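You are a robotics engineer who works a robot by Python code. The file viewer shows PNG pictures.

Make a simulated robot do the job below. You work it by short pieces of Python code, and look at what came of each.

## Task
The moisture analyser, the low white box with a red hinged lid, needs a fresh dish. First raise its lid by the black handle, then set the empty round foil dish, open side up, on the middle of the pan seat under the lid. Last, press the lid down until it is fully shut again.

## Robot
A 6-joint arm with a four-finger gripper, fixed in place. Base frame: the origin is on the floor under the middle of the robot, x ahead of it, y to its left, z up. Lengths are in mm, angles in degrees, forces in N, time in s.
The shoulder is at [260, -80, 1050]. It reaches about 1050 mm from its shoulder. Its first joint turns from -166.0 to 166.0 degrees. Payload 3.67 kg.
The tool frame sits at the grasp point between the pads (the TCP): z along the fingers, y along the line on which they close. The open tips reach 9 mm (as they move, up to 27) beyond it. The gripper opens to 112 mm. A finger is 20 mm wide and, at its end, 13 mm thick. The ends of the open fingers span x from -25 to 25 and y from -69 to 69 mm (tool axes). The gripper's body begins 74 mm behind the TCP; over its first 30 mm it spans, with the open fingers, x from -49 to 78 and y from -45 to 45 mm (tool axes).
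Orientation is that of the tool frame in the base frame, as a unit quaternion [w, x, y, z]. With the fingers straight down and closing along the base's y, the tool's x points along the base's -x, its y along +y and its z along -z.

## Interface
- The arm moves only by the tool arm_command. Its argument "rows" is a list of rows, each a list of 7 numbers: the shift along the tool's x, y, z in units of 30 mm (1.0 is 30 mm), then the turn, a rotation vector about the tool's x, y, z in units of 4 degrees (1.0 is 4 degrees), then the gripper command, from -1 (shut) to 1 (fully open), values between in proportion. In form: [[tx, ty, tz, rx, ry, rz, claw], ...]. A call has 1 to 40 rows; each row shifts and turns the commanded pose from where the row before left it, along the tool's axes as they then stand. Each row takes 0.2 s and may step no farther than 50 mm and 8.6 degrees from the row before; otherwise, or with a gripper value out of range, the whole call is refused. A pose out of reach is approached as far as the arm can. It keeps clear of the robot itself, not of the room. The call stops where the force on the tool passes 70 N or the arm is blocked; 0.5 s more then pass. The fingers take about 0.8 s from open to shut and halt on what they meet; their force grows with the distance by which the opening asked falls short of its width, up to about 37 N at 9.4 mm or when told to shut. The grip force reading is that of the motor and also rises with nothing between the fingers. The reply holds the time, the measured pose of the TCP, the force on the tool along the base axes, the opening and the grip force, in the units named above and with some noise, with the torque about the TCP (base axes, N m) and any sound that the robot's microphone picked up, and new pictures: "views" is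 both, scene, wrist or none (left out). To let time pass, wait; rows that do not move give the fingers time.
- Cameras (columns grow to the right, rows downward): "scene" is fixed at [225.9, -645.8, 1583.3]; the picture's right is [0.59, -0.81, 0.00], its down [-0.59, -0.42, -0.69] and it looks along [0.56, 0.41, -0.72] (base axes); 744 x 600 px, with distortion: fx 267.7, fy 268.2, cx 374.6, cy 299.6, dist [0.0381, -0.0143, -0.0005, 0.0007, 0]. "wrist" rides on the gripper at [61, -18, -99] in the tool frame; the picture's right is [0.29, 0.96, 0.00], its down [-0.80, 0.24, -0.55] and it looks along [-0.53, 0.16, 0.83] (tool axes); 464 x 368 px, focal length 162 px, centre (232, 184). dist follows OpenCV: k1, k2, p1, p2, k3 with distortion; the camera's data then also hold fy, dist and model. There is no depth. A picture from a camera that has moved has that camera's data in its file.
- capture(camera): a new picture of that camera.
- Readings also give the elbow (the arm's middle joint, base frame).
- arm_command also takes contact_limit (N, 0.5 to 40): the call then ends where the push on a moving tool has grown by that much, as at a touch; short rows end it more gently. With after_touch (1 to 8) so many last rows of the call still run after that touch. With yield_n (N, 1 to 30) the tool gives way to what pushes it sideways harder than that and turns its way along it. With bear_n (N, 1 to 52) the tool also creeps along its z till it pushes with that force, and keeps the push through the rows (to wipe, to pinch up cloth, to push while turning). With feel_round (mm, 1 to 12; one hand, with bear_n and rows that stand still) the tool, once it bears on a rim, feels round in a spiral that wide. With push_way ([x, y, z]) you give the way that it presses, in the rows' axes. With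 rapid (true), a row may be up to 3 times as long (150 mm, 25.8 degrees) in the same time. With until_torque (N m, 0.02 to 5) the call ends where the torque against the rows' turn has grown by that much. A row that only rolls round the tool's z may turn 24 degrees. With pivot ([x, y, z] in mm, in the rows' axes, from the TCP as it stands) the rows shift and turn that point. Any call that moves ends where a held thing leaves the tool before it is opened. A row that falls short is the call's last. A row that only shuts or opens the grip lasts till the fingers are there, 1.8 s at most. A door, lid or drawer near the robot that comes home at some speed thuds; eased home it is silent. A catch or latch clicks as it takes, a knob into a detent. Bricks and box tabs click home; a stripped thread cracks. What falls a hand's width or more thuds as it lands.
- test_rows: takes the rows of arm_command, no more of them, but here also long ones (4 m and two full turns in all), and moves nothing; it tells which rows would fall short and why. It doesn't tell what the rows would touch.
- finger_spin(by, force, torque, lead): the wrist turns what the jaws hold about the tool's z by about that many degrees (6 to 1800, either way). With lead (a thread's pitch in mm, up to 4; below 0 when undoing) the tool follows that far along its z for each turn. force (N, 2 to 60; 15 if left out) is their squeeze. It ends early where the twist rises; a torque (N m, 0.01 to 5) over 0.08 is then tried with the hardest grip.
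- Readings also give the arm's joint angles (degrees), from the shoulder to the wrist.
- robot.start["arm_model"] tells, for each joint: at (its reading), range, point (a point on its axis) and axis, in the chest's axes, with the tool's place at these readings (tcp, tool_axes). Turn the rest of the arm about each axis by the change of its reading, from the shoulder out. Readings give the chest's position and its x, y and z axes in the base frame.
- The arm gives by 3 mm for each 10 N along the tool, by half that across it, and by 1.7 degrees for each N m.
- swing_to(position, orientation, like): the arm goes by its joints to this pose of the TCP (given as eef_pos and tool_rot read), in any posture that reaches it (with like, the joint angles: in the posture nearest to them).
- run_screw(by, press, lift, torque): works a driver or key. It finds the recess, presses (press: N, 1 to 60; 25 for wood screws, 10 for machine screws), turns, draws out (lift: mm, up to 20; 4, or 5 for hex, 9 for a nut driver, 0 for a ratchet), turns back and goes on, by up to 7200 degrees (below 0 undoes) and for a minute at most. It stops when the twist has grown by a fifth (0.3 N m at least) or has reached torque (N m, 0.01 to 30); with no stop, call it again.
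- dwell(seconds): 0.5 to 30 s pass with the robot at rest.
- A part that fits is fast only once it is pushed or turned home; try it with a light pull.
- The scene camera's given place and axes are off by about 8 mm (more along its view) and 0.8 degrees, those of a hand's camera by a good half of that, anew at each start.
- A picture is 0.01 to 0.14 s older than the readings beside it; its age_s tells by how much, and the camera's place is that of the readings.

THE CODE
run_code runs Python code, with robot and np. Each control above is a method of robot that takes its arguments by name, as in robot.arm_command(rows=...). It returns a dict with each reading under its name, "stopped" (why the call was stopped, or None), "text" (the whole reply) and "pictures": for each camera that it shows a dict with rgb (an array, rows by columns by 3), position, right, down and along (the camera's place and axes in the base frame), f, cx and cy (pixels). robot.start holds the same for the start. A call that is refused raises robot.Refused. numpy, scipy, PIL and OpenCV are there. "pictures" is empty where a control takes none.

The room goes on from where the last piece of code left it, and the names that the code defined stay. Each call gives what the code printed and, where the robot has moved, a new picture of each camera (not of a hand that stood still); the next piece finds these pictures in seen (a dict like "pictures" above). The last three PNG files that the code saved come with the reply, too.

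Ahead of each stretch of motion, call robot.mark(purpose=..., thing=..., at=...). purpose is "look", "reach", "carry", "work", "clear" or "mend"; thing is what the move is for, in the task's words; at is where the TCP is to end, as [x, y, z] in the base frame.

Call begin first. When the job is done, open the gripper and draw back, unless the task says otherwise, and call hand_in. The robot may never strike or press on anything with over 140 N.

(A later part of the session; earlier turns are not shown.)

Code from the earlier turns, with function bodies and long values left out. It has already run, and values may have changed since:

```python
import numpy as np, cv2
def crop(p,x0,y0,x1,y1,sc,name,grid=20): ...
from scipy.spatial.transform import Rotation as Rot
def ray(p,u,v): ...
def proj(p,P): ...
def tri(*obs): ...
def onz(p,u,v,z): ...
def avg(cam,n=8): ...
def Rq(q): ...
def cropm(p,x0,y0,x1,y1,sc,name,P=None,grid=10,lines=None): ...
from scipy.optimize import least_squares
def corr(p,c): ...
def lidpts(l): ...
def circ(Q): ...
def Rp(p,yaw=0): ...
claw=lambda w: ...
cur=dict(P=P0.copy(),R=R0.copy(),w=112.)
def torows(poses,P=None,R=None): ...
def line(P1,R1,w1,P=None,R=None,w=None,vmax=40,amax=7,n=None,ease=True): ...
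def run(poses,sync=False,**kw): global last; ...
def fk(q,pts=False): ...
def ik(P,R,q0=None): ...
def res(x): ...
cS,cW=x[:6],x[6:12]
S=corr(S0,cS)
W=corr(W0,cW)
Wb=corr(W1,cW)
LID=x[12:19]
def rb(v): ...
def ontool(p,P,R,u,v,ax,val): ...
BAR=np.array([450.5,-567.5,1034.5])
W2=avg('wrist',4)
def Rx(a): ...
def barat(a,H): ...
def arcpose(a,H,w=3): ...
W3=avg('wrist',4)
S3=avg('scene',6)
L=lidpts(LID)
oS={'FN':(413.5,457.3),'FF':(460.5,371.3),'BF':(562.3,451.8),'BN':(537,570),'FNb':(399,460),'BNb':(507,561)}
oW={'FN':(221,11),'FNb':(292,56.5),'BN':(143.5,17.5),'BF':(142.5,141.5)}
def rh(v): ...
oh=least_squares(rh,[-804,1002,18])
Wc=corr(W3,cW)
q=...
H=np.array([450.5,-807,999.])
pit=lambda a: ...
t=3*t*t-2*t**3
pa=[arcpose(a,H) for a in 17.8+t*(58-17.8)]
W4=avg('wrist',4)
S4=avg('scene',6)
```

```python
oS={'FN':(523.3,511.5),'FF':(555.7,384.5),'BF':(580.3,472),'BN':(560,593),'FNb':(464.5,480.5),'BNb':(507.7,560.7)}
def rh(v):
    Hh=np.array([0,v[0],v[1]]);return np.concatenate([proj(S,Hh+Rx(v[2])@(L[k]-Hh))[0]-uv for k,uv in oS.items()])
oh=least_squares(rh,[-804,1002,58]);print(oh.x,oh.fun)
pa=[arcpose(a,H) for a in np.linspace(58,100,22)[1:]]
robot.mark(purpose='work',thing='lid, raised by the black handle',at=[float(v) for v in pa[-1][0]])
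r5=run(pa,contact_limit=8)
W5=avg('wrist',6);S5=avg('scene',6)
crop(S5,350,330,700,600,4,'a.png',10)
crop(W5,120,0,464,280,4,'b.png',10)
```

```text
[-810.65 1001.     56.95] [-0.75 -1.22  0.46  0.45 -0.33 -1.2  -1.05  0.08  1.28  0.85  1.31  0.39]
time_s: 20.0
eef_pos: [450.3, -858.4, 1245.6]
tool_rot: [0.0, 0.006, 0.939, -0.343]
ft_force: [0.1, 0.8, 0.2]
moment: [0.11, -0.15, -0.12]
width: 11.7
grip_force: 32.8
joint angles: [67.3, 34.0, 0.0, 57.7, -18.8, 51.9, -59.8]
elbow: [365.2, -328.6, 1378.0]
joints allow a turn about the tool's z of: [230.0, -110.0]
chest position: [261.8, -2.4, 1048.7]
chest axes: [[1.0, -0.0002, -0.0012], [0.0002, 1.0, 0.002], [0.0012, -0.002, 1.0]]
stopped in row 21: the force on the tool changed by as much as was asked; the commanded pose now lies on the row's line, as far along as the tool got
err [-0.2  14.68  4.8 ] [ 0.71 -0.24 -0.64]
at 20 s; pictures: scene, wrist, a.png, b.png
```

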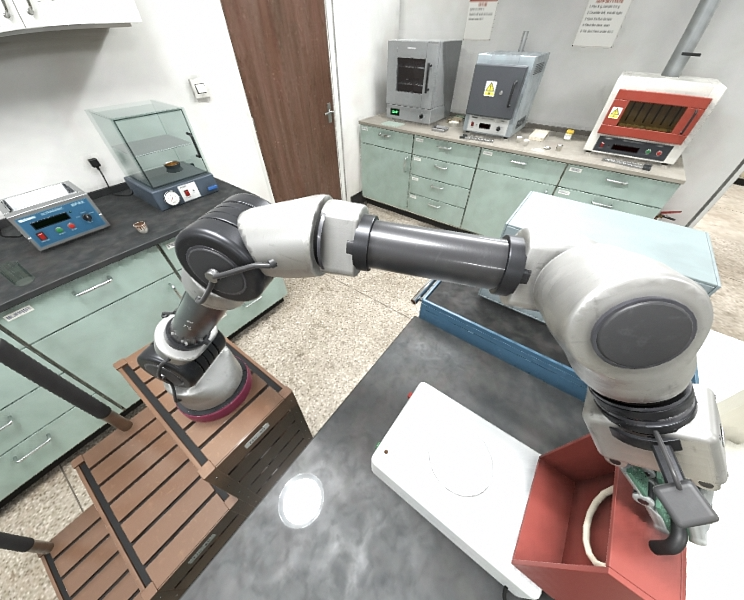

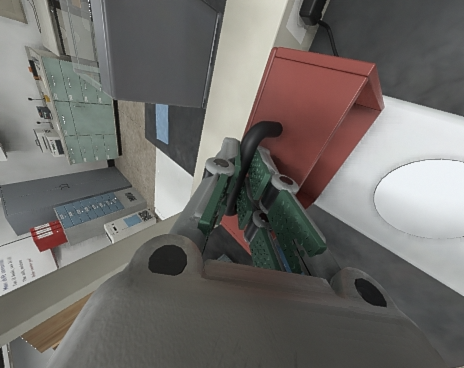

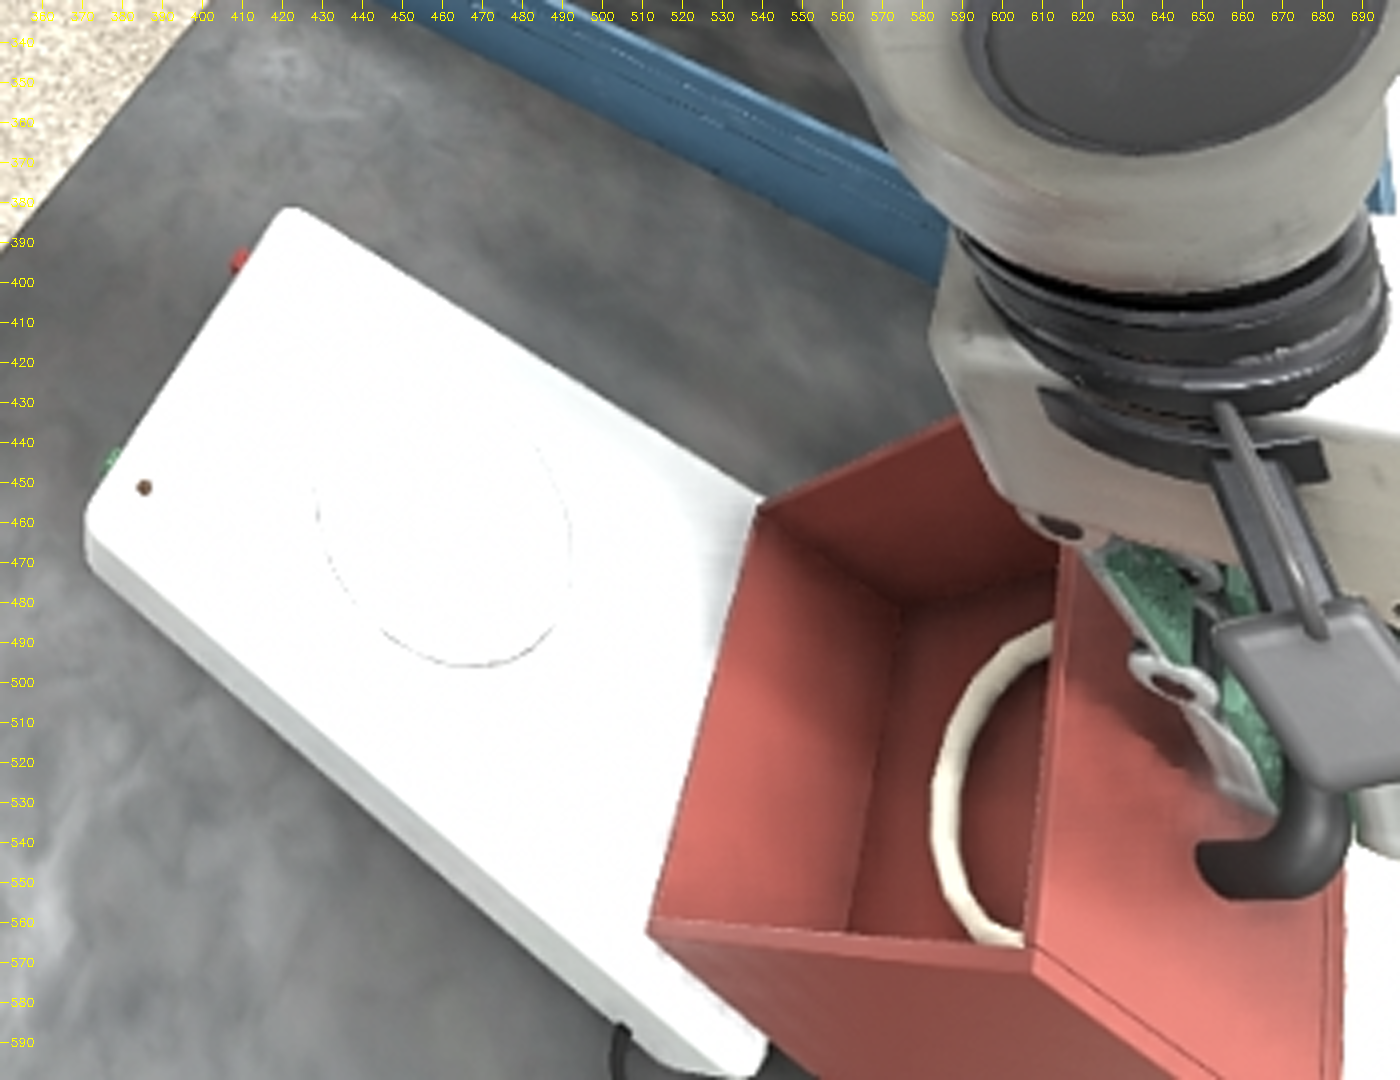

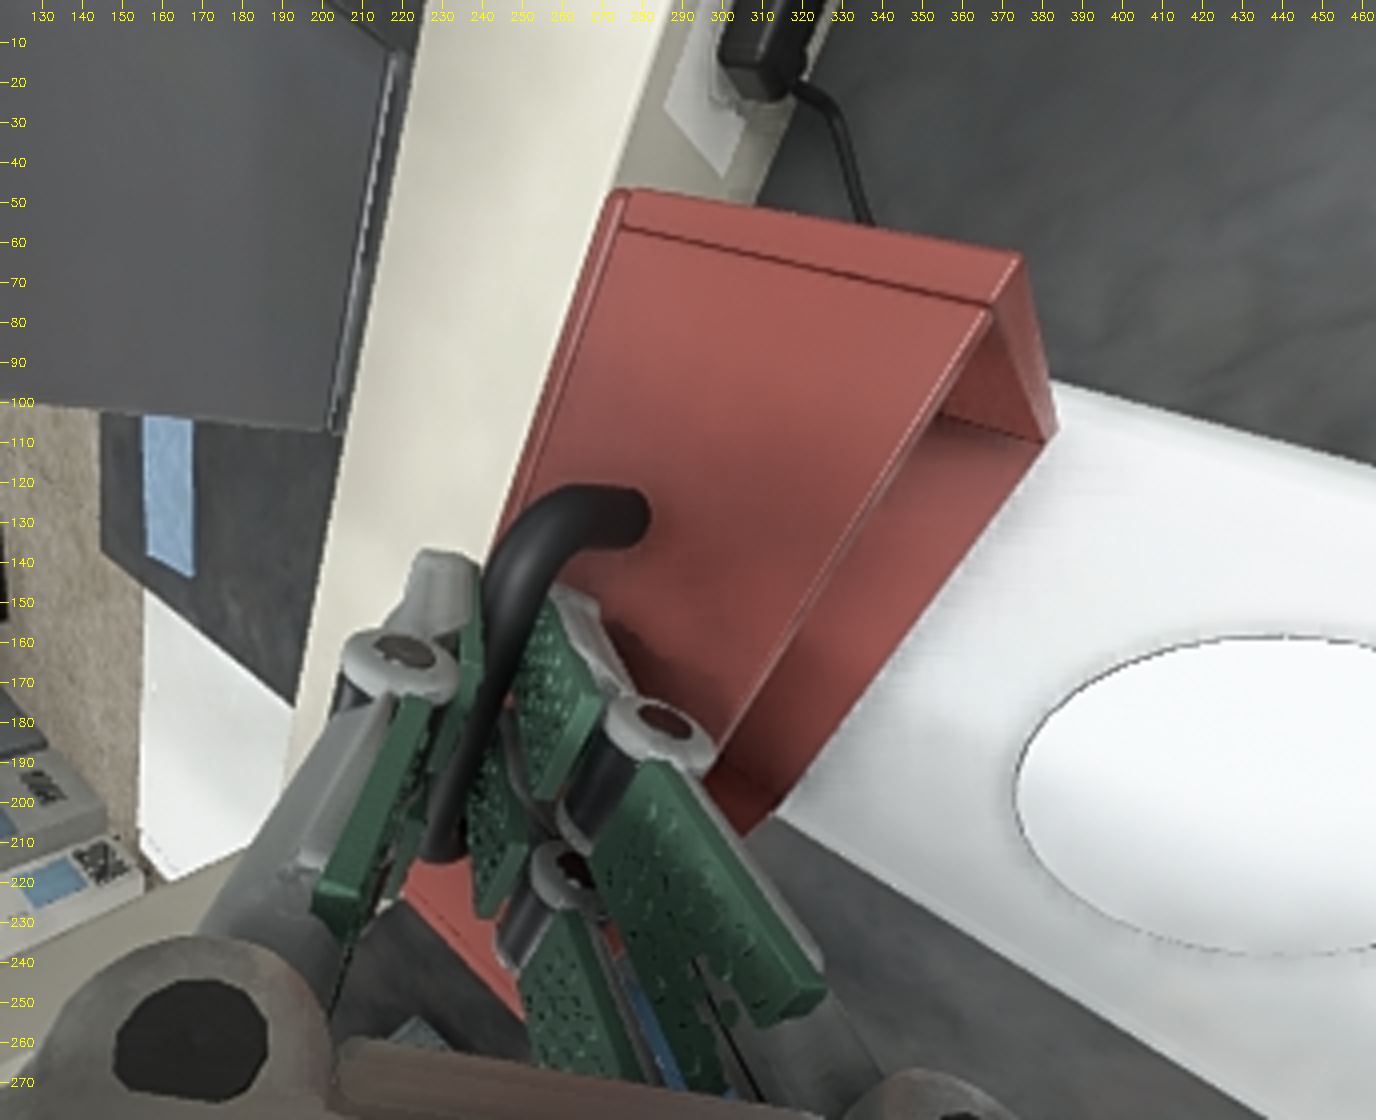

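```python
W4c,W5c=corr(W4,cW),corr(W5,cW)
def px(X,Y,x0,y0,sc): return (x0+X/sc-.5,y0+Y/sc-.5)
sS=[px(X,Y,350,330,4) for X,Y in [(318,515),(332,562),(385,632),(425,657),(475,666),(520,656),(553,628),(570,540),(562,497),(538,449),(420,380),(480,396)]]
s4=[px(X,Y,120,0,4) for X,Y in [(750,451),(790,445),(850,459),(895,498),(917,565),(900,632),(850,686),(800,707),(735,709),(680,690)]]
s5=[px(X,Y,120,0,4) for X,Y in [(1280,636),(1360,642),(1180,648),(1090,685),(1035,735),(1015,795),(1040,862),(1110,917),(1200,946),(1300,954)]]
for z in (996,1000,1004,1008):
    print(z,[circ(np.array([onz(p,*uv,z) for uv in ss])) for p,ss in((S,sS),(W4c,s4),(W5c,s5))])
print('dot',onz(W4c,423.3,134.2,996.3),onz(S,385.7,451.3,996.3))
def rs(v):
    return np.concatenate([[np.linalg.norm(onz(p,*uv,v[2])[:2]-v[:2])-v[3] for uv in ss] for p,ss in((S,sS),(W4c,s4),(W5c,s5))])
os_=least_squares(rs,[450,-690,1000,55]);print(os_.x,os_.fun)
P5,R5=np.array(r5['eef_pos']),Rq(r5['tool_rot'])
print('bar now',P5+16*R5[:,2])
crop(S5,260,460,340,540,12,'a.png',10)
```

```text
996 [(array([ 452.37, -690.62]), np.float64(60.14061570957969)), (array([ 450.71, -693.6 ]), np.float64(60.423498391575336)), (array([ 449.21, -692.95]), np.float64(59.43031741849434))]
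1000 [(array([ 450.85, -690.3 ]), np.float64(59.728139135026936)), (array([ 449.93, -693.22]), np.float64(59.69595117873338)), (array([ 448.48, -694.36]), np.float64(58.73005878872826))]
1004 [(array([ 449.34, -689.97]), np.float64(59.31566256046661)), (array([ 449.16, -692.84]), np.float64(58.96840396588618)), (array([ 447.75, -695.77]), np.float64(58.02980015896209))]
1008 [(array([ 447.83, -689.65]), np.float64(58.90318598590893)), (array([ 448.39, -692.45]), np.float64(58.240856753047034)), (array([ 447.01, -697.18]), np.float64(57.329541529194316))]
dot [ 375.56 -573.34  996.3 ] [ 375.73 -570.26  996.3 ]
[ 450.41 -692.33  996.91   59.57] [ 0.49  0.   -0.84 -1.08 -1.97 -1.76 -1.35 -1.74 -0.    1.77  2.36  3.13
  0.46  1.04  0.9   0.21 -0.3  -0.48 -0.27 -0.51 -0.34  1.94  1.36  1.78
  1.06  0.51  0.27 -0.05 -0.76 -1.42 -2.27 -2.13]
bar now [ 450.23 -868.71 1233.37]
at 20 s; pictures: a.png
```

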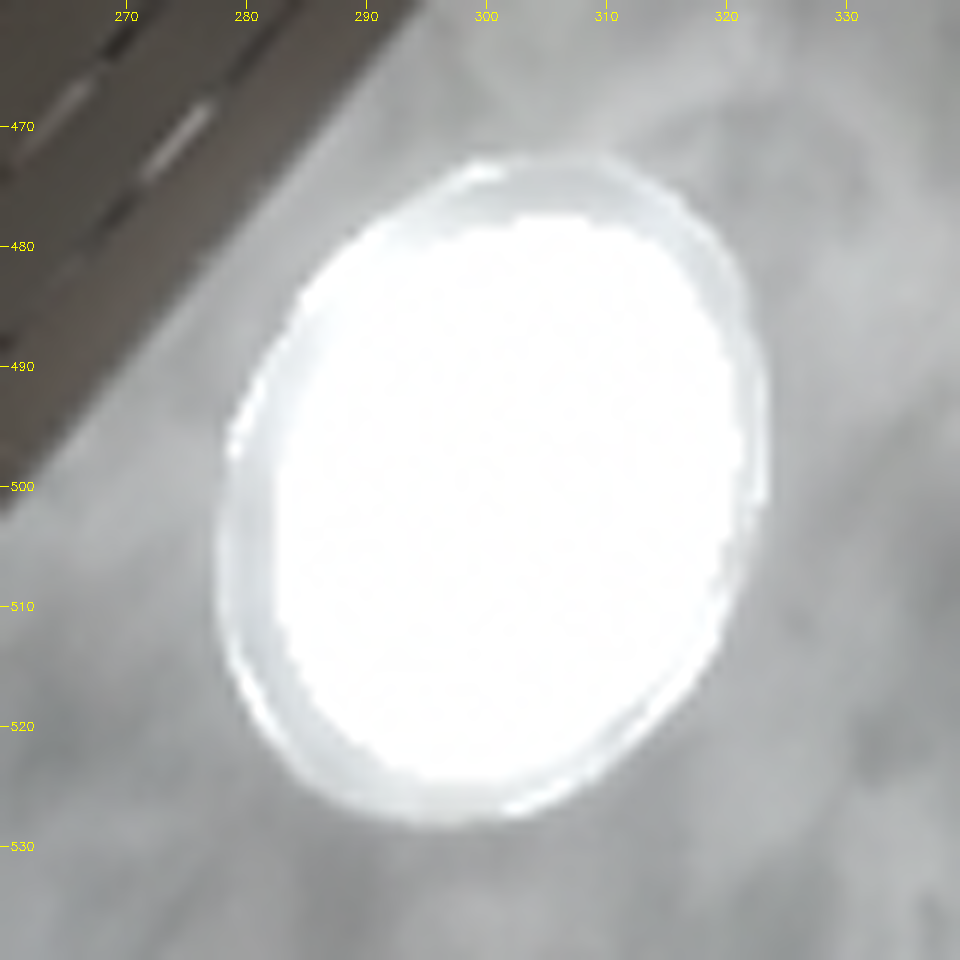

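```python
SEAT=np.array([450.3,-691.5,998])
def bez(C,R0_,R1_,w0,w1,n,rs=(0,1),ws=(0,1)):
    C=np.array(C,float);u=np.linspace(0,1,400)[:,None]
    B=(1-u)**3*C[0]+3*u*(1-u)**2*C[1]+3*u*u*(1-u)*C[2]+u**3*C[3]
    sl=np.r_[0,np.cumsum(np.linalg.norm(np.diff(B,axis=0),axis=1))];sl/=sl[-1]
    t=np.arange(1,n+1)/n;t=3*t*t-2*t**3;rv=Rot.from_matrix(R0_.T@R1_).as_rotvec()
    f=lambda a,r: np.clip((a-r[0])/(r[1]-r[0]),0,1)
    return [(np.array([np.interp(a,sl,B[:,i]) for i in range(3)]),R0_@Rot.from_rotvec(rv*f(a,rs)).as_matrix(),w0+(w1-w0)*f(a,ws)) for a in t]
Pd=np.array([228,-471,1000.])
pb=bez([P5,P5-130*R5[:,2],[228,-471,1200],Pd],R5,Rp(90),22,102,22,rs=(.06,.9),ws=(.12,.7))
print(robot.test_rows(rows=torows(pb))['text'])
for p,R,w in pb[:9]: print(p,p+R@[0,w/2+13,27],p+R@[0,-w/2,27],w)
robot.mark(purpose='clear',thing='black handle of the lid',at=[float(v) for v in P5])
run([(P5,R5,22)],views='none')
robot.mark(purpose='reach',thing='empty round foil dish',at=[float(v) for v in Pd])
r6=run(pb)
W6=avg('wrist',8);S6=avg('scene',6)
crop(W6,130,20,350,220,6,'a.png',10)
crop(S6,350,330,744,600,3,'b.png',20)
```

```text
every row is in reach
[ 450.26 -856.05 1248.26] [ 450.42 -855.1  1212.15] [ 450.02 -881.86 1234.71] 22.0
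[ 449.53 -848.67 1255.26] [ 449.69 -847.73 1219.15] [ 449.3  -874.49 1241.71] 22.0
[ 446.69 -835.52 1264.22] [ 446.85 -834.57 1228.11] [ 446.46 -861.33 1250.67] 22.0
[ 440.47 -816.55 1272.14] [ 440.63 -814.79 1236.06] [ 440.25 -842.05 1258.01] 22.0
[ 430.57 -792.82 1276.85] [ 430.73 -789.09 1240.39] [ 430.35 -818.41 1262.26] 23.58346071141739
[ 417.42 -765.69 1277.47] [ 417.62 -757.5  1239.21] [ 417.19 -793.55 1263.79] 30.63027539573564
[ 401.72 -736.32 1273.92] [ 401.94 -723.   1234.04] [ 401.47 -766.84 1260.98] 38.45431228788311
[ 384.13 -705.64 1266.39] [ 384.38 -686.59 1225.23] [ 383.88 -739.16 1253.94] 46.900126946293945
[ 365.29 -674.41 1255.18] [ 365.56 -649.15 1213.18] [ 365.04 -711.23 1242.86] 55.81227492940232
time_s: 20.8
eef_pos: [451.0, -858.1, 1245.7]
tool_rot: [0.001, -0.001, 0.938, -0.346]
ft_force: [-0.2, 0.1, 0.0]
mean force: [0.37, -0.43, 1.24]
moment: [0.03, -0.03, -0.02]
width: 22.1
grip_force: 0.0
joint angles: [67.4, 33.6, 0.0, 58.6, -18.6, 50.9, -60.5]
elbow: [363.3, -326.4, 1381.2]
joints allow a turn about the tool's z of: [230.0, -110.0]
chest position: [261.8, -2.3, 1048.7]
chest axes: [[1.0, 0.0001, -0.0013], [-0.0001, 1.0, 0.0021], [0.0013, -0.0021, 1.0]]
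err [0.7 0.3 0.1] [-0.36  0.17  0.79]
time_s: 25.5
eef_pos: [221.1, -475.2, 997.6]
tool_rot: [-0.001, -0.007, 1.0, -0.002]
ft_force: [1.1, 0.0, -0.8]
moment: [0.01, -0.06, 0.0]
width: 101.6
grip_force: 0.1
joint angles: [85.6, 6.6, 0.0, 127.1, -0.3, 45.9, -86.2]
elbow: [267.1, -168.2, 1463.4]
joints allow a turn about the tool's z of: [260.0, -80.0]
chest position: [260.9, -1.8, 1048.1]
chest axes: [[1.0, 0.0, -0.001], [0.0, 1.0, 0.0014], [0.001, -0.0014, 1.0]]
err [-6.9 -4.2 -2.4] [-0.23  0.11  0.8 ]
at 26 s; pictures: scene, wrist, a.png, b.png
```

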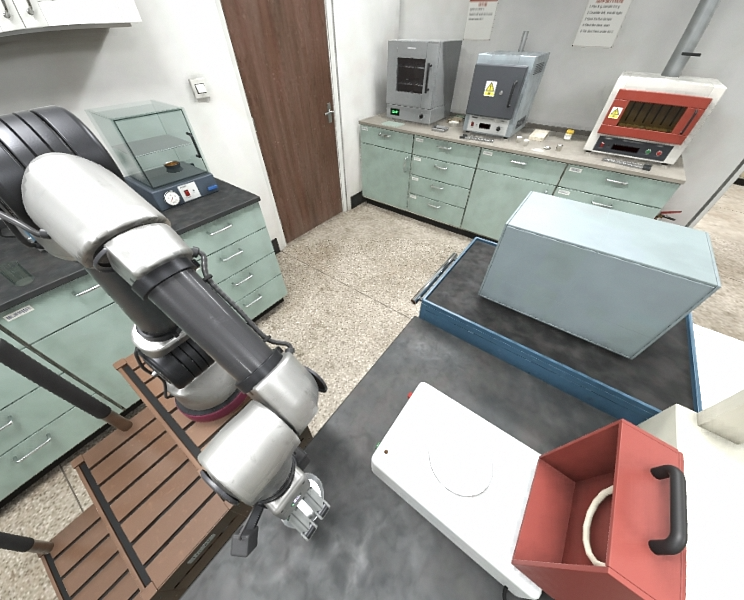

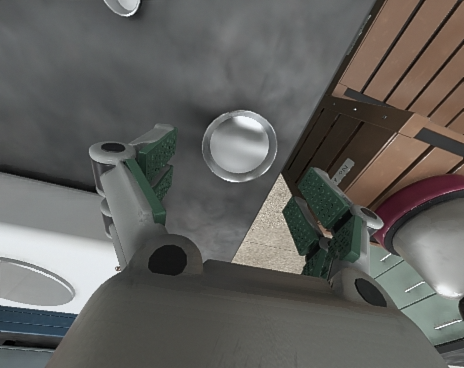

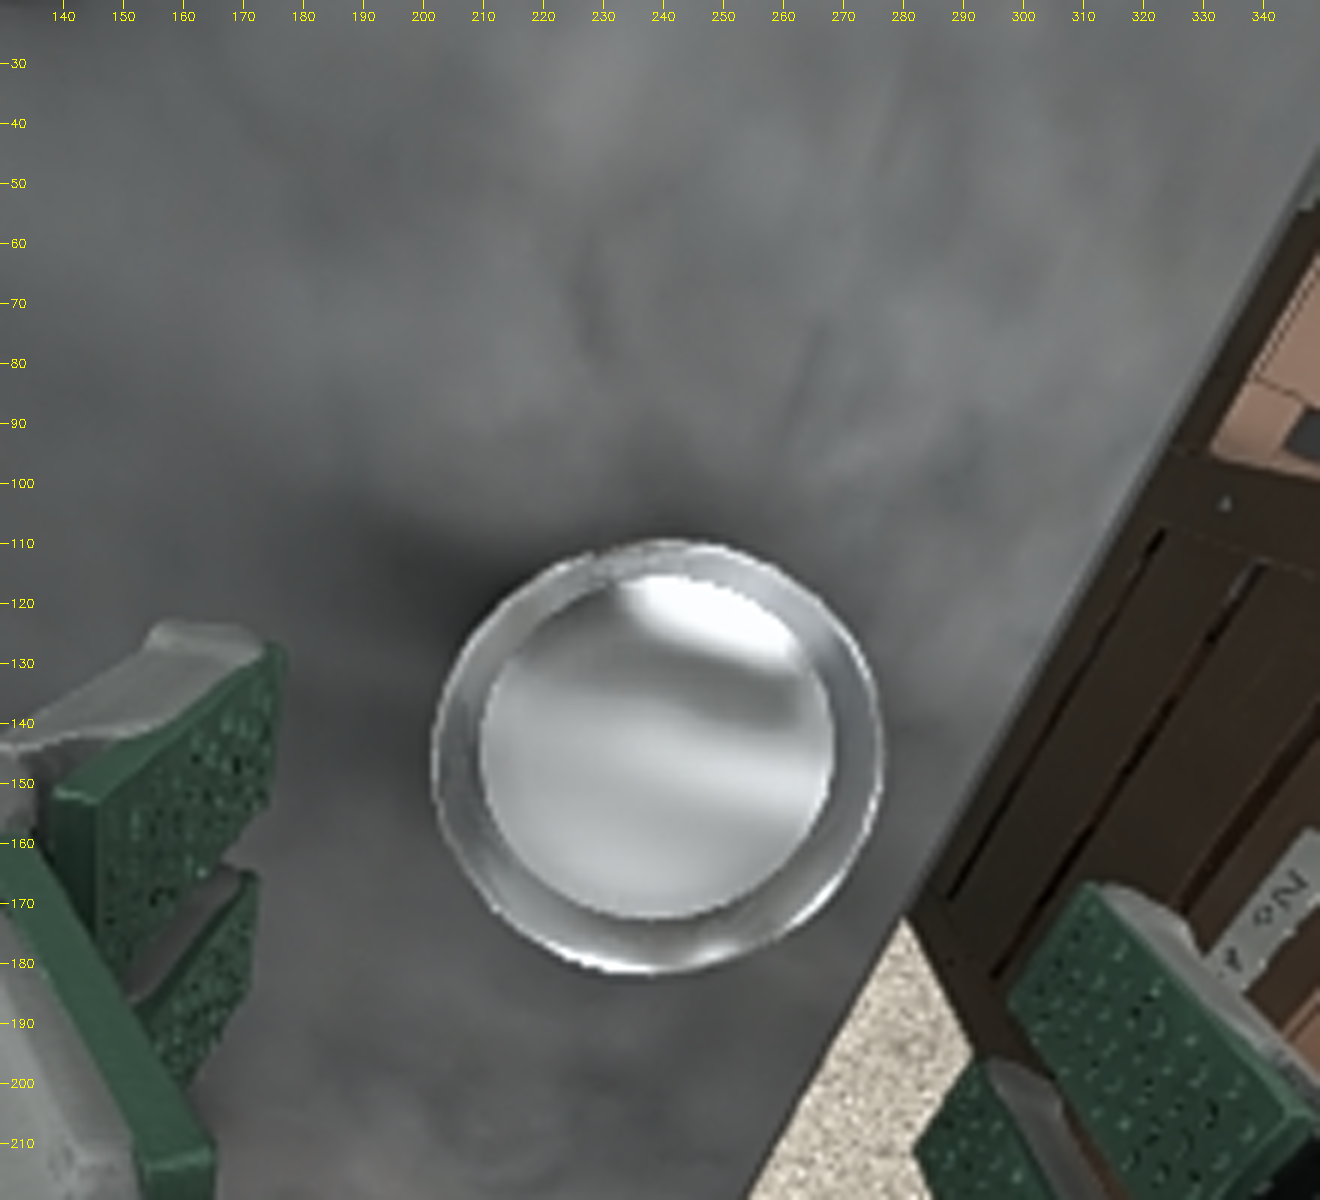

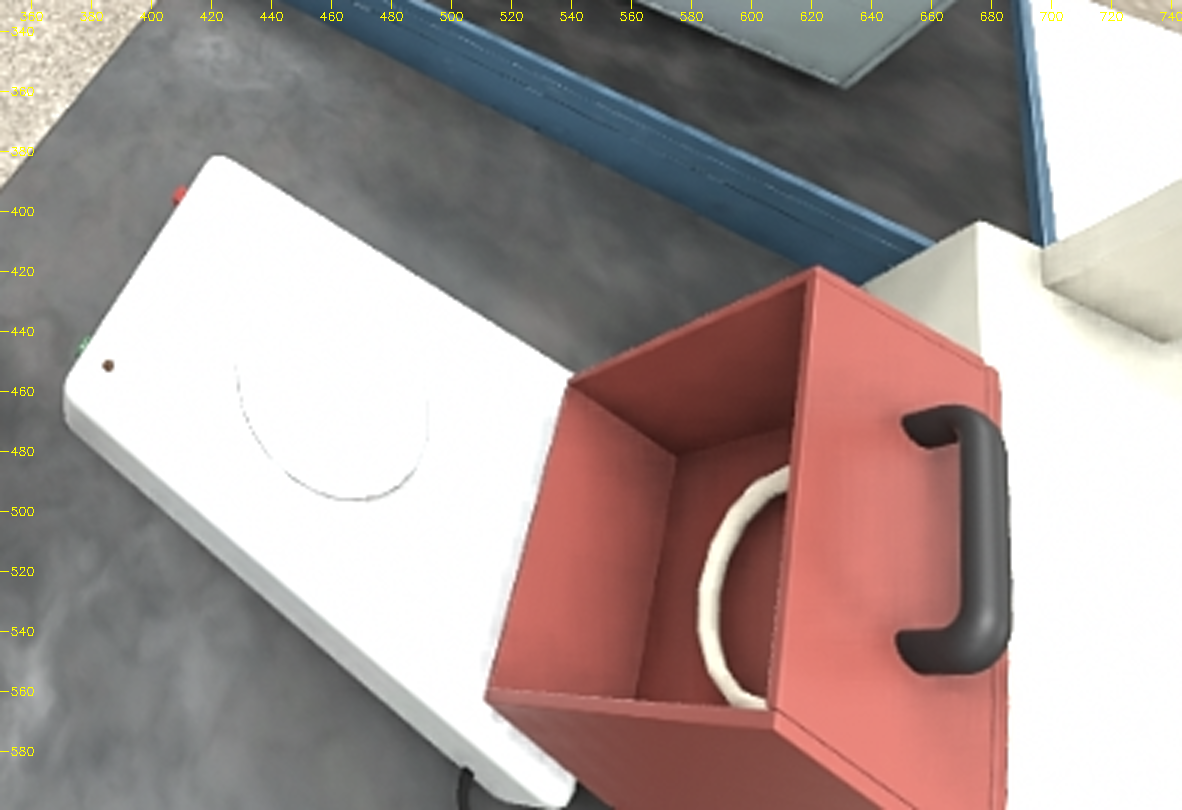

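```python
W6c=corr(W6,cW);P6,R6=np.array(r6['eef_pos']),Rq(r6['tool_rot'])
crop(W6,85,0,165,40,14,'a.png',10)
print([onz(W6c,*uv,915) for uv in [(104,0),(125,16),(141,0)]])
rim6=[px(X,Y,130,20,6) for X,Y in [(670,538),(760,557),(835,613),(875,685),(885,755),(865,850),(800,924),(720,963),(640,974),(560,957),(490,910),(445,835),(431,760),(450,675),(505,602),(580,556)]]
fl6=[px(X,Y,130,20,6) for X,Y in [(660,575),(740,592),(800,642),(834,740),(812,830),(740,898),(650,919),(560,895),(500,830),(480,750),(505,660),(580,595)]]
rimS=[px(X,Y,260,460,12) for X,Y in [(560,151),(660,178),(730,255),(768,400),(768,490),(725,650),(640,757),(520,816),(430,828),(320,797),(245,705),(215,570),(228,440),(300,292),(400,200),(480,162)]]
flS=[px(X,Y,260,460,12) for X,Y in [(540,214),(640,240),(710,320),(742,440),(725,570),(660,695),(560,765),(460,781),(360,748),(295,665),(273,550),(290,430)]]
rim0=[(221,21.7),(203.8,2),(238,2),(209,15),(233,15)]
fl0=[(221,18.3),(206.3,2),(235.7,2),(211,13),(231,13)]
for nm,sets in (('rim',((S,rimS),(W6c,rim6),(W,rim0))),('floor',((S,flS),(W6c,fl6),(W,fl0)))):
    for z in (895,900,905,910,915,920):
        print(nm,z,[np.r_[circ(np.array([onz(p,*uv,z) for uv in ss]))] for p,ss in sets])
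    def rs(v): return np.concatenate([[np.linalg.norm(onz(p,*uv,v[2])[:2]-v[:2])-v[3] for uv in ss] for p,ss in sets])
    print(least_squares(rs,[228,-471,910,44]).x)
for uv in [px(286,645,130,20,6),px(1087,881,130,20,6)]: print(ontool(W6c,P6,R6,*uv,0,25))
print(ontool(W6c,P6,R6,*px(286,645,130,20,6),1,-50.8),ontool(W6c,P6,R6,*px(1087,881,130,20,6),1,50.8))
# bench height by texture matching
def ortho(p,z,xs,ys):
    X,Y=np.meshgrid(xs,ys);uv=proj(p,np.c_[X.ravel(),Y.ravel(),np.full(X.size,z)]).astype(np.float32)
    g=p['rgb'].astype(np.float32).mean(2);return cv2.remap(g,uv[:,0].reshape(X.shape),uv[:,1].reshape(X.shape),cv2.INTER_LINEAR)
def bp(a): a=np.log(a+1);return cv2.GaussianBlur(a,(0,0),2.5)-cv2.GaussianBlur(a,(0,0),9)
for nm,pa_,pb_,xs,ys in [('S-W6',S,W6c,np.arange(90,175.),np.arange(-600,-470.)),('S-W6b',S,W6c,np.arange(130,220.),np.arange(-660,-560.)),('W1-W0',Wb,W,np.arange(290,440.),np.arange(-510,-425.)),('W1-S',Wb,S,np.arange(290,420.),np.arange(-510,-425.))]:
    sc=[(z,round(float(np.corrcoef(bp(ortho(pa_,z,xs,ys)).ravel(),bp(ortho(pb_,z,xs,ys)).ravel())[0,1]),2)) for z in range(885,925,3)];print(nm,sc)
```

```text
[array([ 140.98, -608.99,  915.  ]), array([ 145.41, -593.96,  915.  ]), array([ 132.43, -581.81,  915.  ])]
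rim 895 [array([ 227.16, -465.83,   46.68]), array([ 231.59, -467.57,   49.12]), array([ 223.6 , -474.62,   45.15])]
rim 900 [array([ 227.19, -467.13,   46.34]), array([ 229.77, -468.36,   47.9 ]), array([ 224.86, -473.98,   44.78])]
rim 905 [array([ 227.23, -468.43,   46.  ]), array([ 227.95, -469.14,   46.67]), array([ 226.11, -473.34,   44.41])]
rim 910 [array([ 227.26, -469.73,   45.66]), array([ 226.13, -469.92,   45.45]), array([ 227.36, -472.71,   44.04])]
rim 915 [array([ 227.29, -471.03,   45.32]), array([ 224.31, -470.71,   44.23]), array([ 228.61, -472.07,   43.67])]
rim 920 [array([ 227.32, -472.33,   44.97]), array([ 222.49, -471.49,   43.  ]), array([ 229.87, -471.43,   43.3 ])]
[ 226.46 -470.5   911.24   45.23]
floor 895 [array([ 227.  , -469.09,   38.97]), array([ 227.38, -469.28,   38.08]), array([ 222.88, -474.6 ,   39.17])]
floor 900 [array([ 227.04, -470.36,   38.68]), array([ 225.66, -470.02,   37.13]), array([ 224.14, -473.96,   38.85])]
floor 905 [array([ 227.07, -471.64,   38.4 ]), array([ 223.94, -470.76,   36.18]), array([ 225.4 , -473.32,   38.53])]
floor 910 [array([ 227.11, -472.92,   38.11]), array([ 222.23, -471.5 ,   35.23]), array([ 226.66, -472.68,   38.21])]
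floor 915 [array([ 227.14, -474.19,   37.83]), array([ 220.51, -472.24,   34.28]), array([ 227.92, -472.04,   37.89])]
floor 920 [array([ 227.18, -475.47,   37.54]), array([ 218.8 , -472.98,   33.34]), array([ 229.18, -471.41,   37.57])]
[ 226.26 -471.    900.21   37.73]
[ 25.   -51.32  15.35]
[25.   51.91 15.31]
[ 25.7  -50.8   13.26] [25.56 50.8  13.64]
S-W6 [(885, 0.16), (888, 0.16), (891, 0.15), (894, 0.15), (897, 0.14), (900, 0.14), (903, 0.13), (906, 0.13), (909, 0.12), (912, 0.11), (915, 0.11), (918, 0.1), (921, 0.09), (924, 0.08)]
S-W6b [(885, -0.0), (888, -0.01), (891, -0.01), (894, -0.02), (897, -0.03), (900, -0.04), (903, -0.05), (906, -0.06), (909, -0.07), (912, -0.08), (915, -0.08), (918, -0.08), (921, -0.07), (924, -0.05)]
W1-W0 [(885, -0.02), (888, -0.01), (891, -0.01), (894, -0.01), (897, -0.01), (900, -0.01), (903, -0.01), (906, -0.02), (909, -0.03), (912, -0.04), (915, -0.05), (918, -0.07), (921, -0.09), (924, -0.11)]
W1-S [(885, 0.11), (888, 0.09), (891, 0.08), (894, 0.06), (897, 0.04), (900, 0.02), (903, -0.01), (906, -0.03), (909, -0.05), (912, -0.06), (915, -0.08), (918, -0.09), (921, -0.09), (924, -0.09)]
at 26 s; pictures: a.png
```

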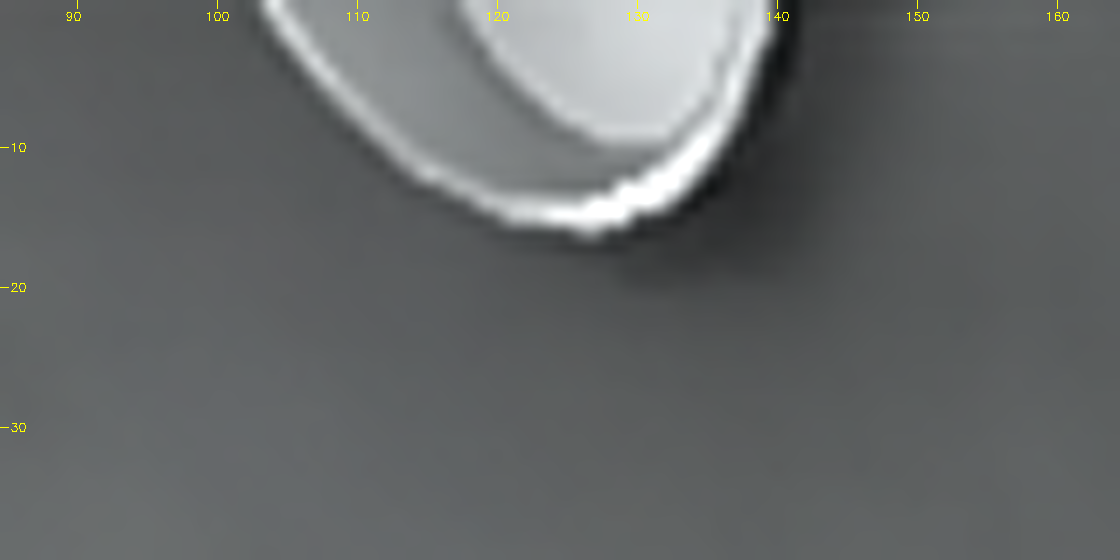

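```python
cur.update(P=P6.copy(),R=R6.copy())
Pg=np.array([226.3,-470.1,922.])
pa=line(Pg,Rp(90),102,n=7)
robot.mark(purpose='reach',thing='empty round foil dish',at=[float(v) for v in Pg])
r7=run(pa+[(Pg,Rp(90),102),(Pg,Rp(90),87)])
W7=avg('wrist',8);S7=avg('scene',6)
crop(W7,130,60,350,260,6,'a.png',10)
```

```text
time_s: 28.0
eef_pos: [227.9, -470.3, 922.8]
tool_rot: [-0.004, 0.002, 1.0, 0.0]
ft_force: [0.2, -0.3, 0.1]
mean force: [0.13, -0.08, -0.34]
moment: [-0.03, 0.02, -0.01]
width: 86.3
grip_force: 0.0
joint angles: [84.6, 14.0, 0.0, 132.5, -0.6, 33.3, -83.9]
elbow: [272.3, -222.0, 1452.5]
joints allow a turn about the tool's z of: [250.0, -80.0]
chest position: [260.9, -1.9, 1048.1]
chest axes: [[1.0, 0.0, -0.001], [0.0, 1.0, 0.0014], [0.001, -0.0014, 1.0]]
err [ 1.6 -0.2  0.8] [ 0.    0.46 -0.23]
at 28 s; pictures: scene, wrist, a.png
```

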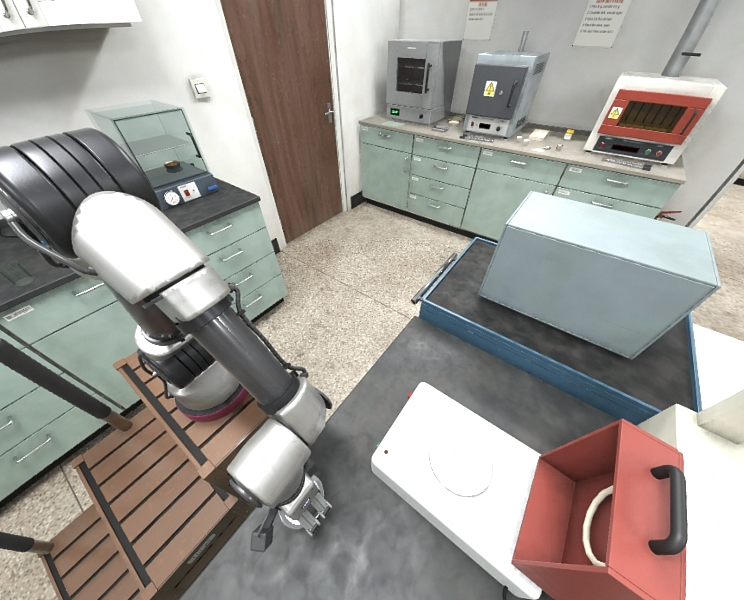

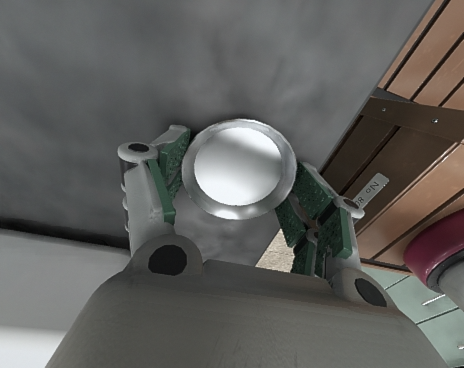

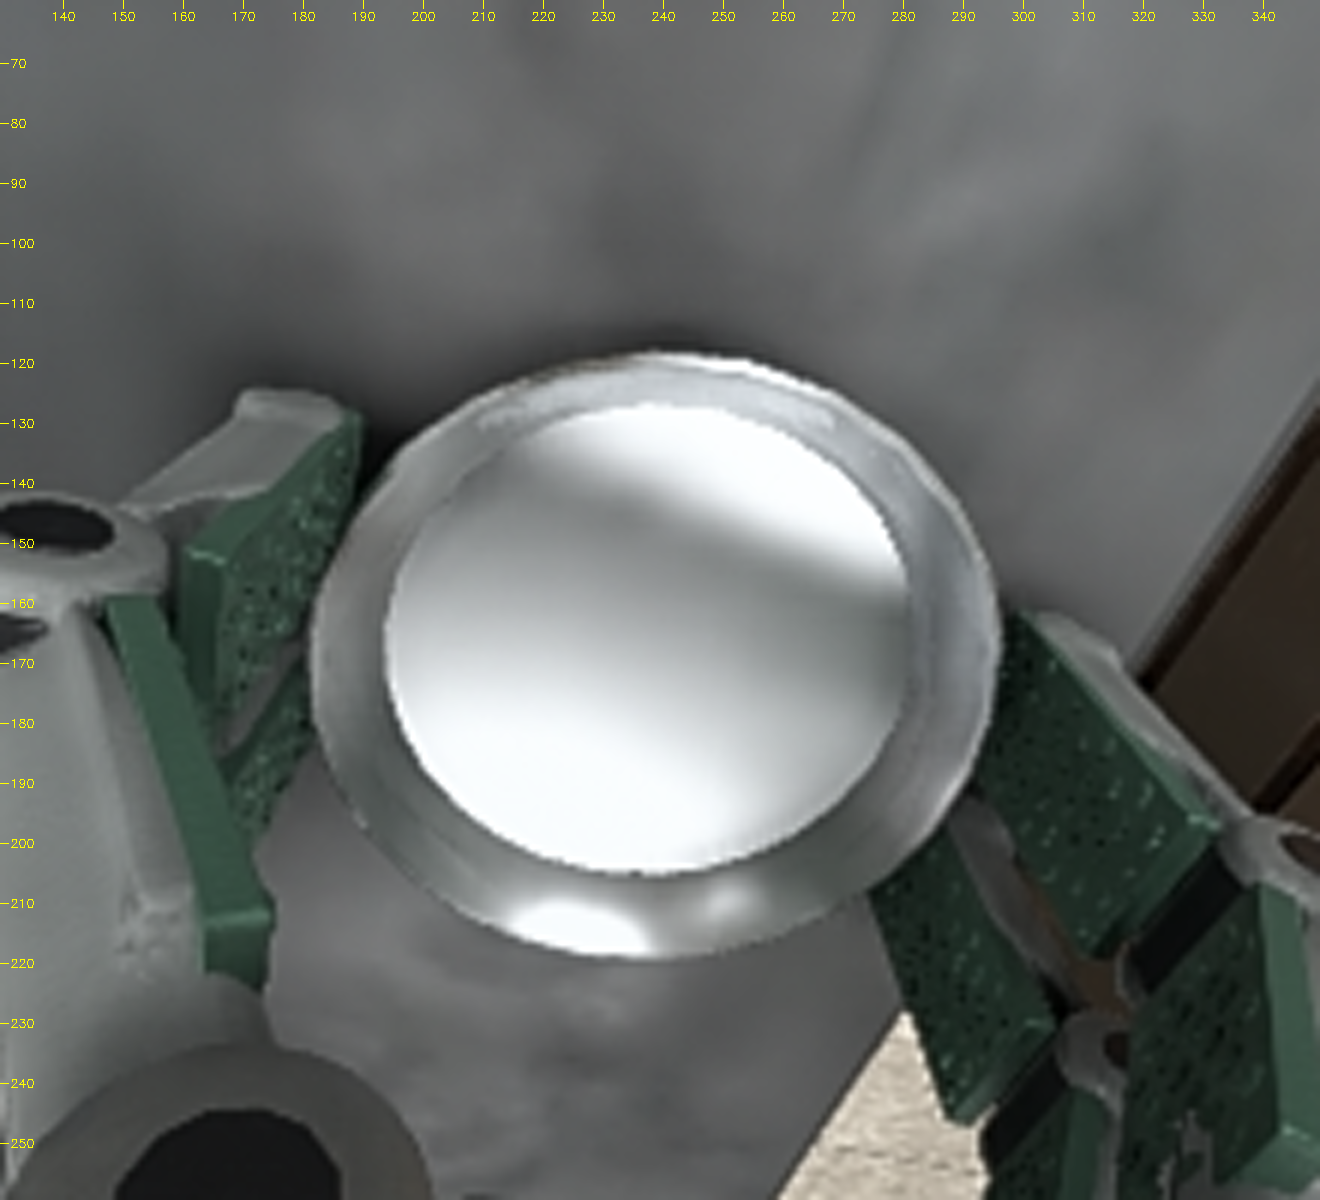

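```python
W7c=corr(W7,cW);P7,R7=np.array(r7['eef_pos']),Rq(r7['tool_rot'])
rim7=[px(X,Y,130,60,6) for X,Y in [(660,351),(770,366),(870,415),(950,493),(992,580),(1000,650),(980,755),(925,845),(840,910),(740,950),(640,959),(530,943),(440,897),(360,824),(318,730),(310,660),(330,565),(390,467),(470,402),(560,366)]]
fl7=[px(X,Y,130,60,6) for X,Y in [(660,404),(760,420),(850,484),(900,570),(910,640),(880,750),(800,830),(720,866),(640,875),(540,855),(450,795),(395,700),(385,640),(410,545),(560,420)]]
for nm,sets in (('rim',((W6c,rim6),(W7c,rim7))),('floor',((W6c,fl6),(W7c,fl7)))):
    for z in (895,900,905,910,915,920):
        print(nm,z,[np.r_[circ(np.array([onz(p,*uv,z) for uv in ss]))] for p,ss in sets])
    def rs(v): return np.concatenate([[np.linalg.norm(onz(p,*uv,v[2])[:2]-v[:2])-v[3] for uv in ss] for p,ss in sets])
    print(least_squares(rs,[228,-471,910,44]).x)
for uv,sg in [(px(362,413,130,60,6),-1),(px(1012,608,130,60,6),1)]: print(ontool(W7c,P7,R7,*uv,0,25),ontool(W7c,P7,R7,*uv,1,sg*43.15))
print(R7.T@(W7['position']-P7),R6.T@(W6['position']-P6))
crop(S7,260,460,340,540,12,'a.png',10)
```

```text
rim 895 [array([ 231.59, -467.57,   49.12]), array([ 237.58, -466.74,   51.78])]
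rim 900 [array([ 229.77, -468.36,   47.9 ]), array([ 234.72, -467.81,   49.72])]
rim 905 [array([ 227.95, -469.14,   46.67]), array([ 231.85, -468.88,   47.66])]
rim 910 [array([ 226.13, -469.92,   45.45]), array([ 228.98, -469.95,   45.61])]
rim 915 [array([ 224.31, -470.71,   44.23]), array([ 226.12, -471.02,   43.55])]
rim 920 [array([ 222.49, -471.49,   43.  ]), array([ 223.25, -472.09,   41.49])]
[ 224.66 -471.13  916.37   43.37]
floor 895 [array([ 227.38, -469.28,   38.08]), array([ 231.04, -469.64,   38.63])]
floor 900 [array([ 225.66, -470.02,   37.13]), array([ 228.44, -470.6 ,   37.09])]
floor 905 [array([ 223.94, -470.76,   36.18]), array([ 225.83, -471.55,   35.56])]
floor 910 [array([ 222.23, -471.5 ,   35.23]), array([ 223.22, -472.51,   34.02])]
floor 915 [array([ 220.51, -472.24,   34.28]), array([ 220.61, -473.46,   32.49])]
floor 920 [array([ 218.8 , -472.98,   33.34]), array([ 218.01, -474.42,   30.95])]
[ 223.72 -471.73  907.84   35.11]
[ 25.   -43.98  18.59] [ 26.55 -43.15  13.88]
[25.   41.25 18.48] [23.88 43.15 21.87]
[  61.03  -18.64 -100.21] [  60.96  -18.35 -100.6 ]
at 28 s; pictures: a.png
```

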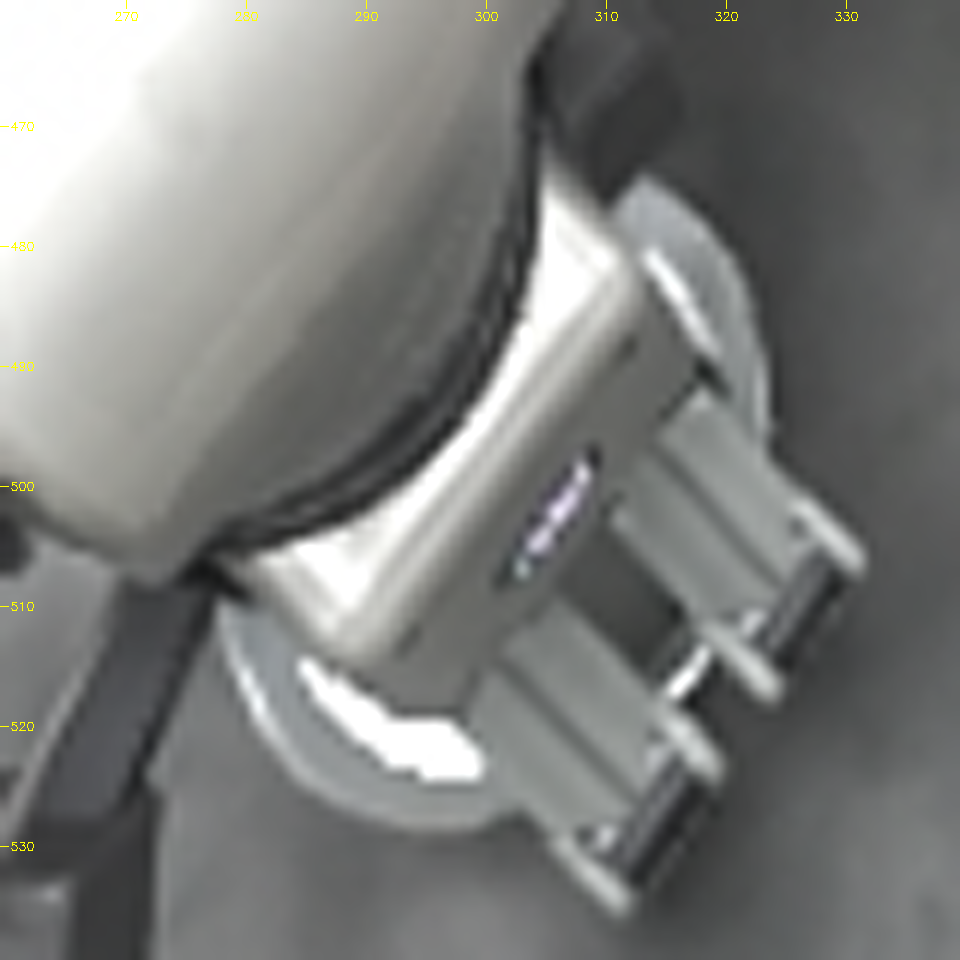

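```python
r8=run([(Pg,Rp(90),83)])
W8=avg('wrist',8)
crop(W8,130,60,350,260,6,'a.png',10)
```

```text
time_s: 29.1
eef_pos: [227.4, -469.9, 922.9]
tool_rot: [-0.001, 0.003, 1.0, -0.003]
ft_force: [-1.6, 0.2, 5.0]
mean force: [0.04, 0.18, 0.86]
moment: [0.04, 0.0, 0.06]
width: 85.8
grip_force: 9.3
joint angles: [84.8, 13.8, 0.0, 132.6, -0.3, 33.1, -84.4]
elbow: [275.0, -218.8, 1452.9]
joints allow a turn about the tool's z of: [250.0, -80.0]
chest position: [260.8, -1.7, 1048.1]
chest axes: [[1.0, 0.0, -0.001], [0.0, 1.0, 0.0013], [0.001, -0.0013, 1.0]]
err [1.1 0.2 0.9] [-0.34  0.11 -0.34]
at 29 s; pictures: scene, wrist, a.png
```

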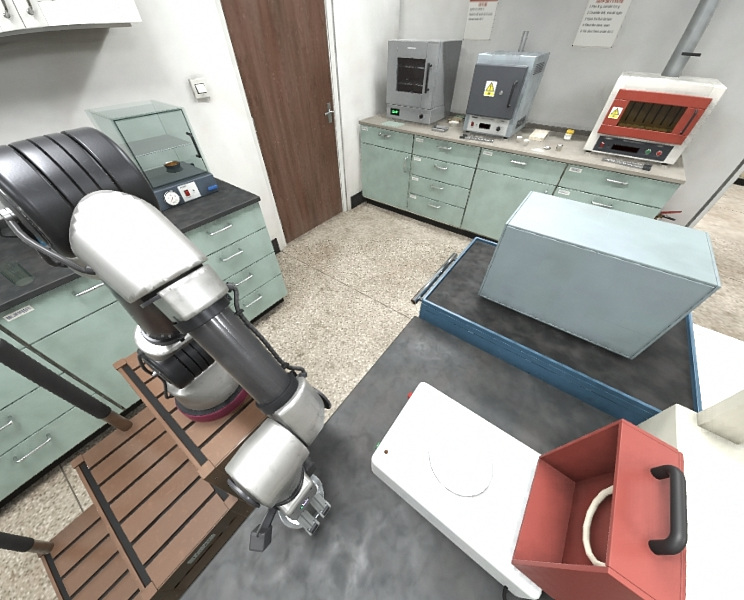

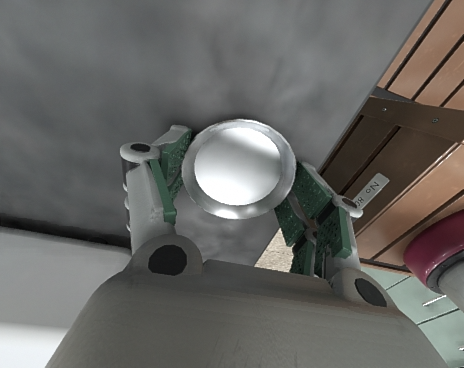

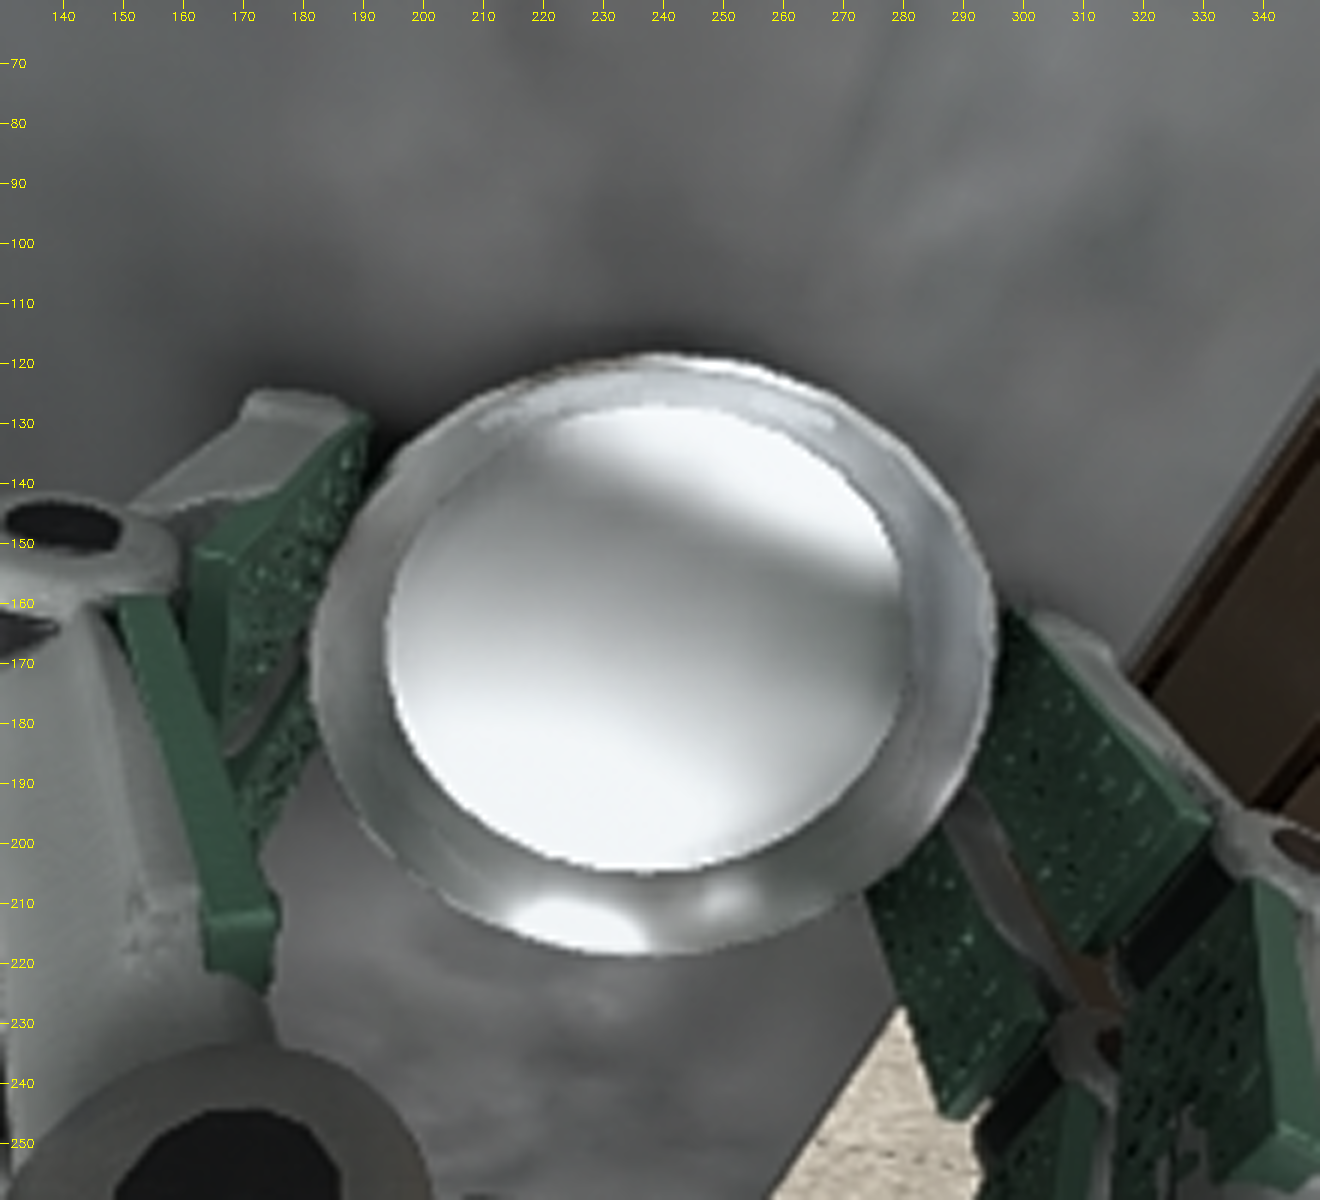

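```python
Ps=np.array([450.5,-691.3,1038.])
pb=bez([Pg,Pg+[0,0,200],[425,-665,1140],Ps],Rp(90),Rp(90),83,83,18)
print(robot.test_rows(rows=torows(pb))['text'])
ok=all(p[2]>1036 for p,_,_ in pb if p[0]>275);print(ok)
if ok:
    robot.mark(purpose='carry',thing='foil dish to the middle of the pan seat',at=[450.5,-691.3,1017.])
    r9=run(pb)
    W9=avg('wrist',8);S9=avg('scene',6)
    crop(W9,130,60,350,260,6,'a.png',10)
    crop(S9,380,380,540,540,7,'b.png',10)
```

```text
every row is in reach
True
time_s: 33.7
eef_pos: [452.0, -690.5, 1037.1]
tool_rot: [0.001, 0.002, 1.0, -0.003]
ft_force: [0.7, -0.1, -0.5]
moment: [-0.03, 0.01, 0.01]
width: 85.8
grip_force: 9.3
joint angles: [66.4, 33.7, 0.0, 78.4, -0.1, 67.5, -66.1]
elbow: [365.4, -327.6, 1380.2]
joints allow a turn about the tool's z of: [230.0, -100.0]
chest position: [261.3, -3.4, 1049.8]
chest axes: [[1.0, 0.0, -0.0013], [0.0, 1.0, 0.002], [0.0013, -0.002, 1.0]]
err [ 1.5  0.8 -0.9] [-0.34 -0.11 -0.23]
at 34 s; pictures: scene, wrist, a.png, b.png
```

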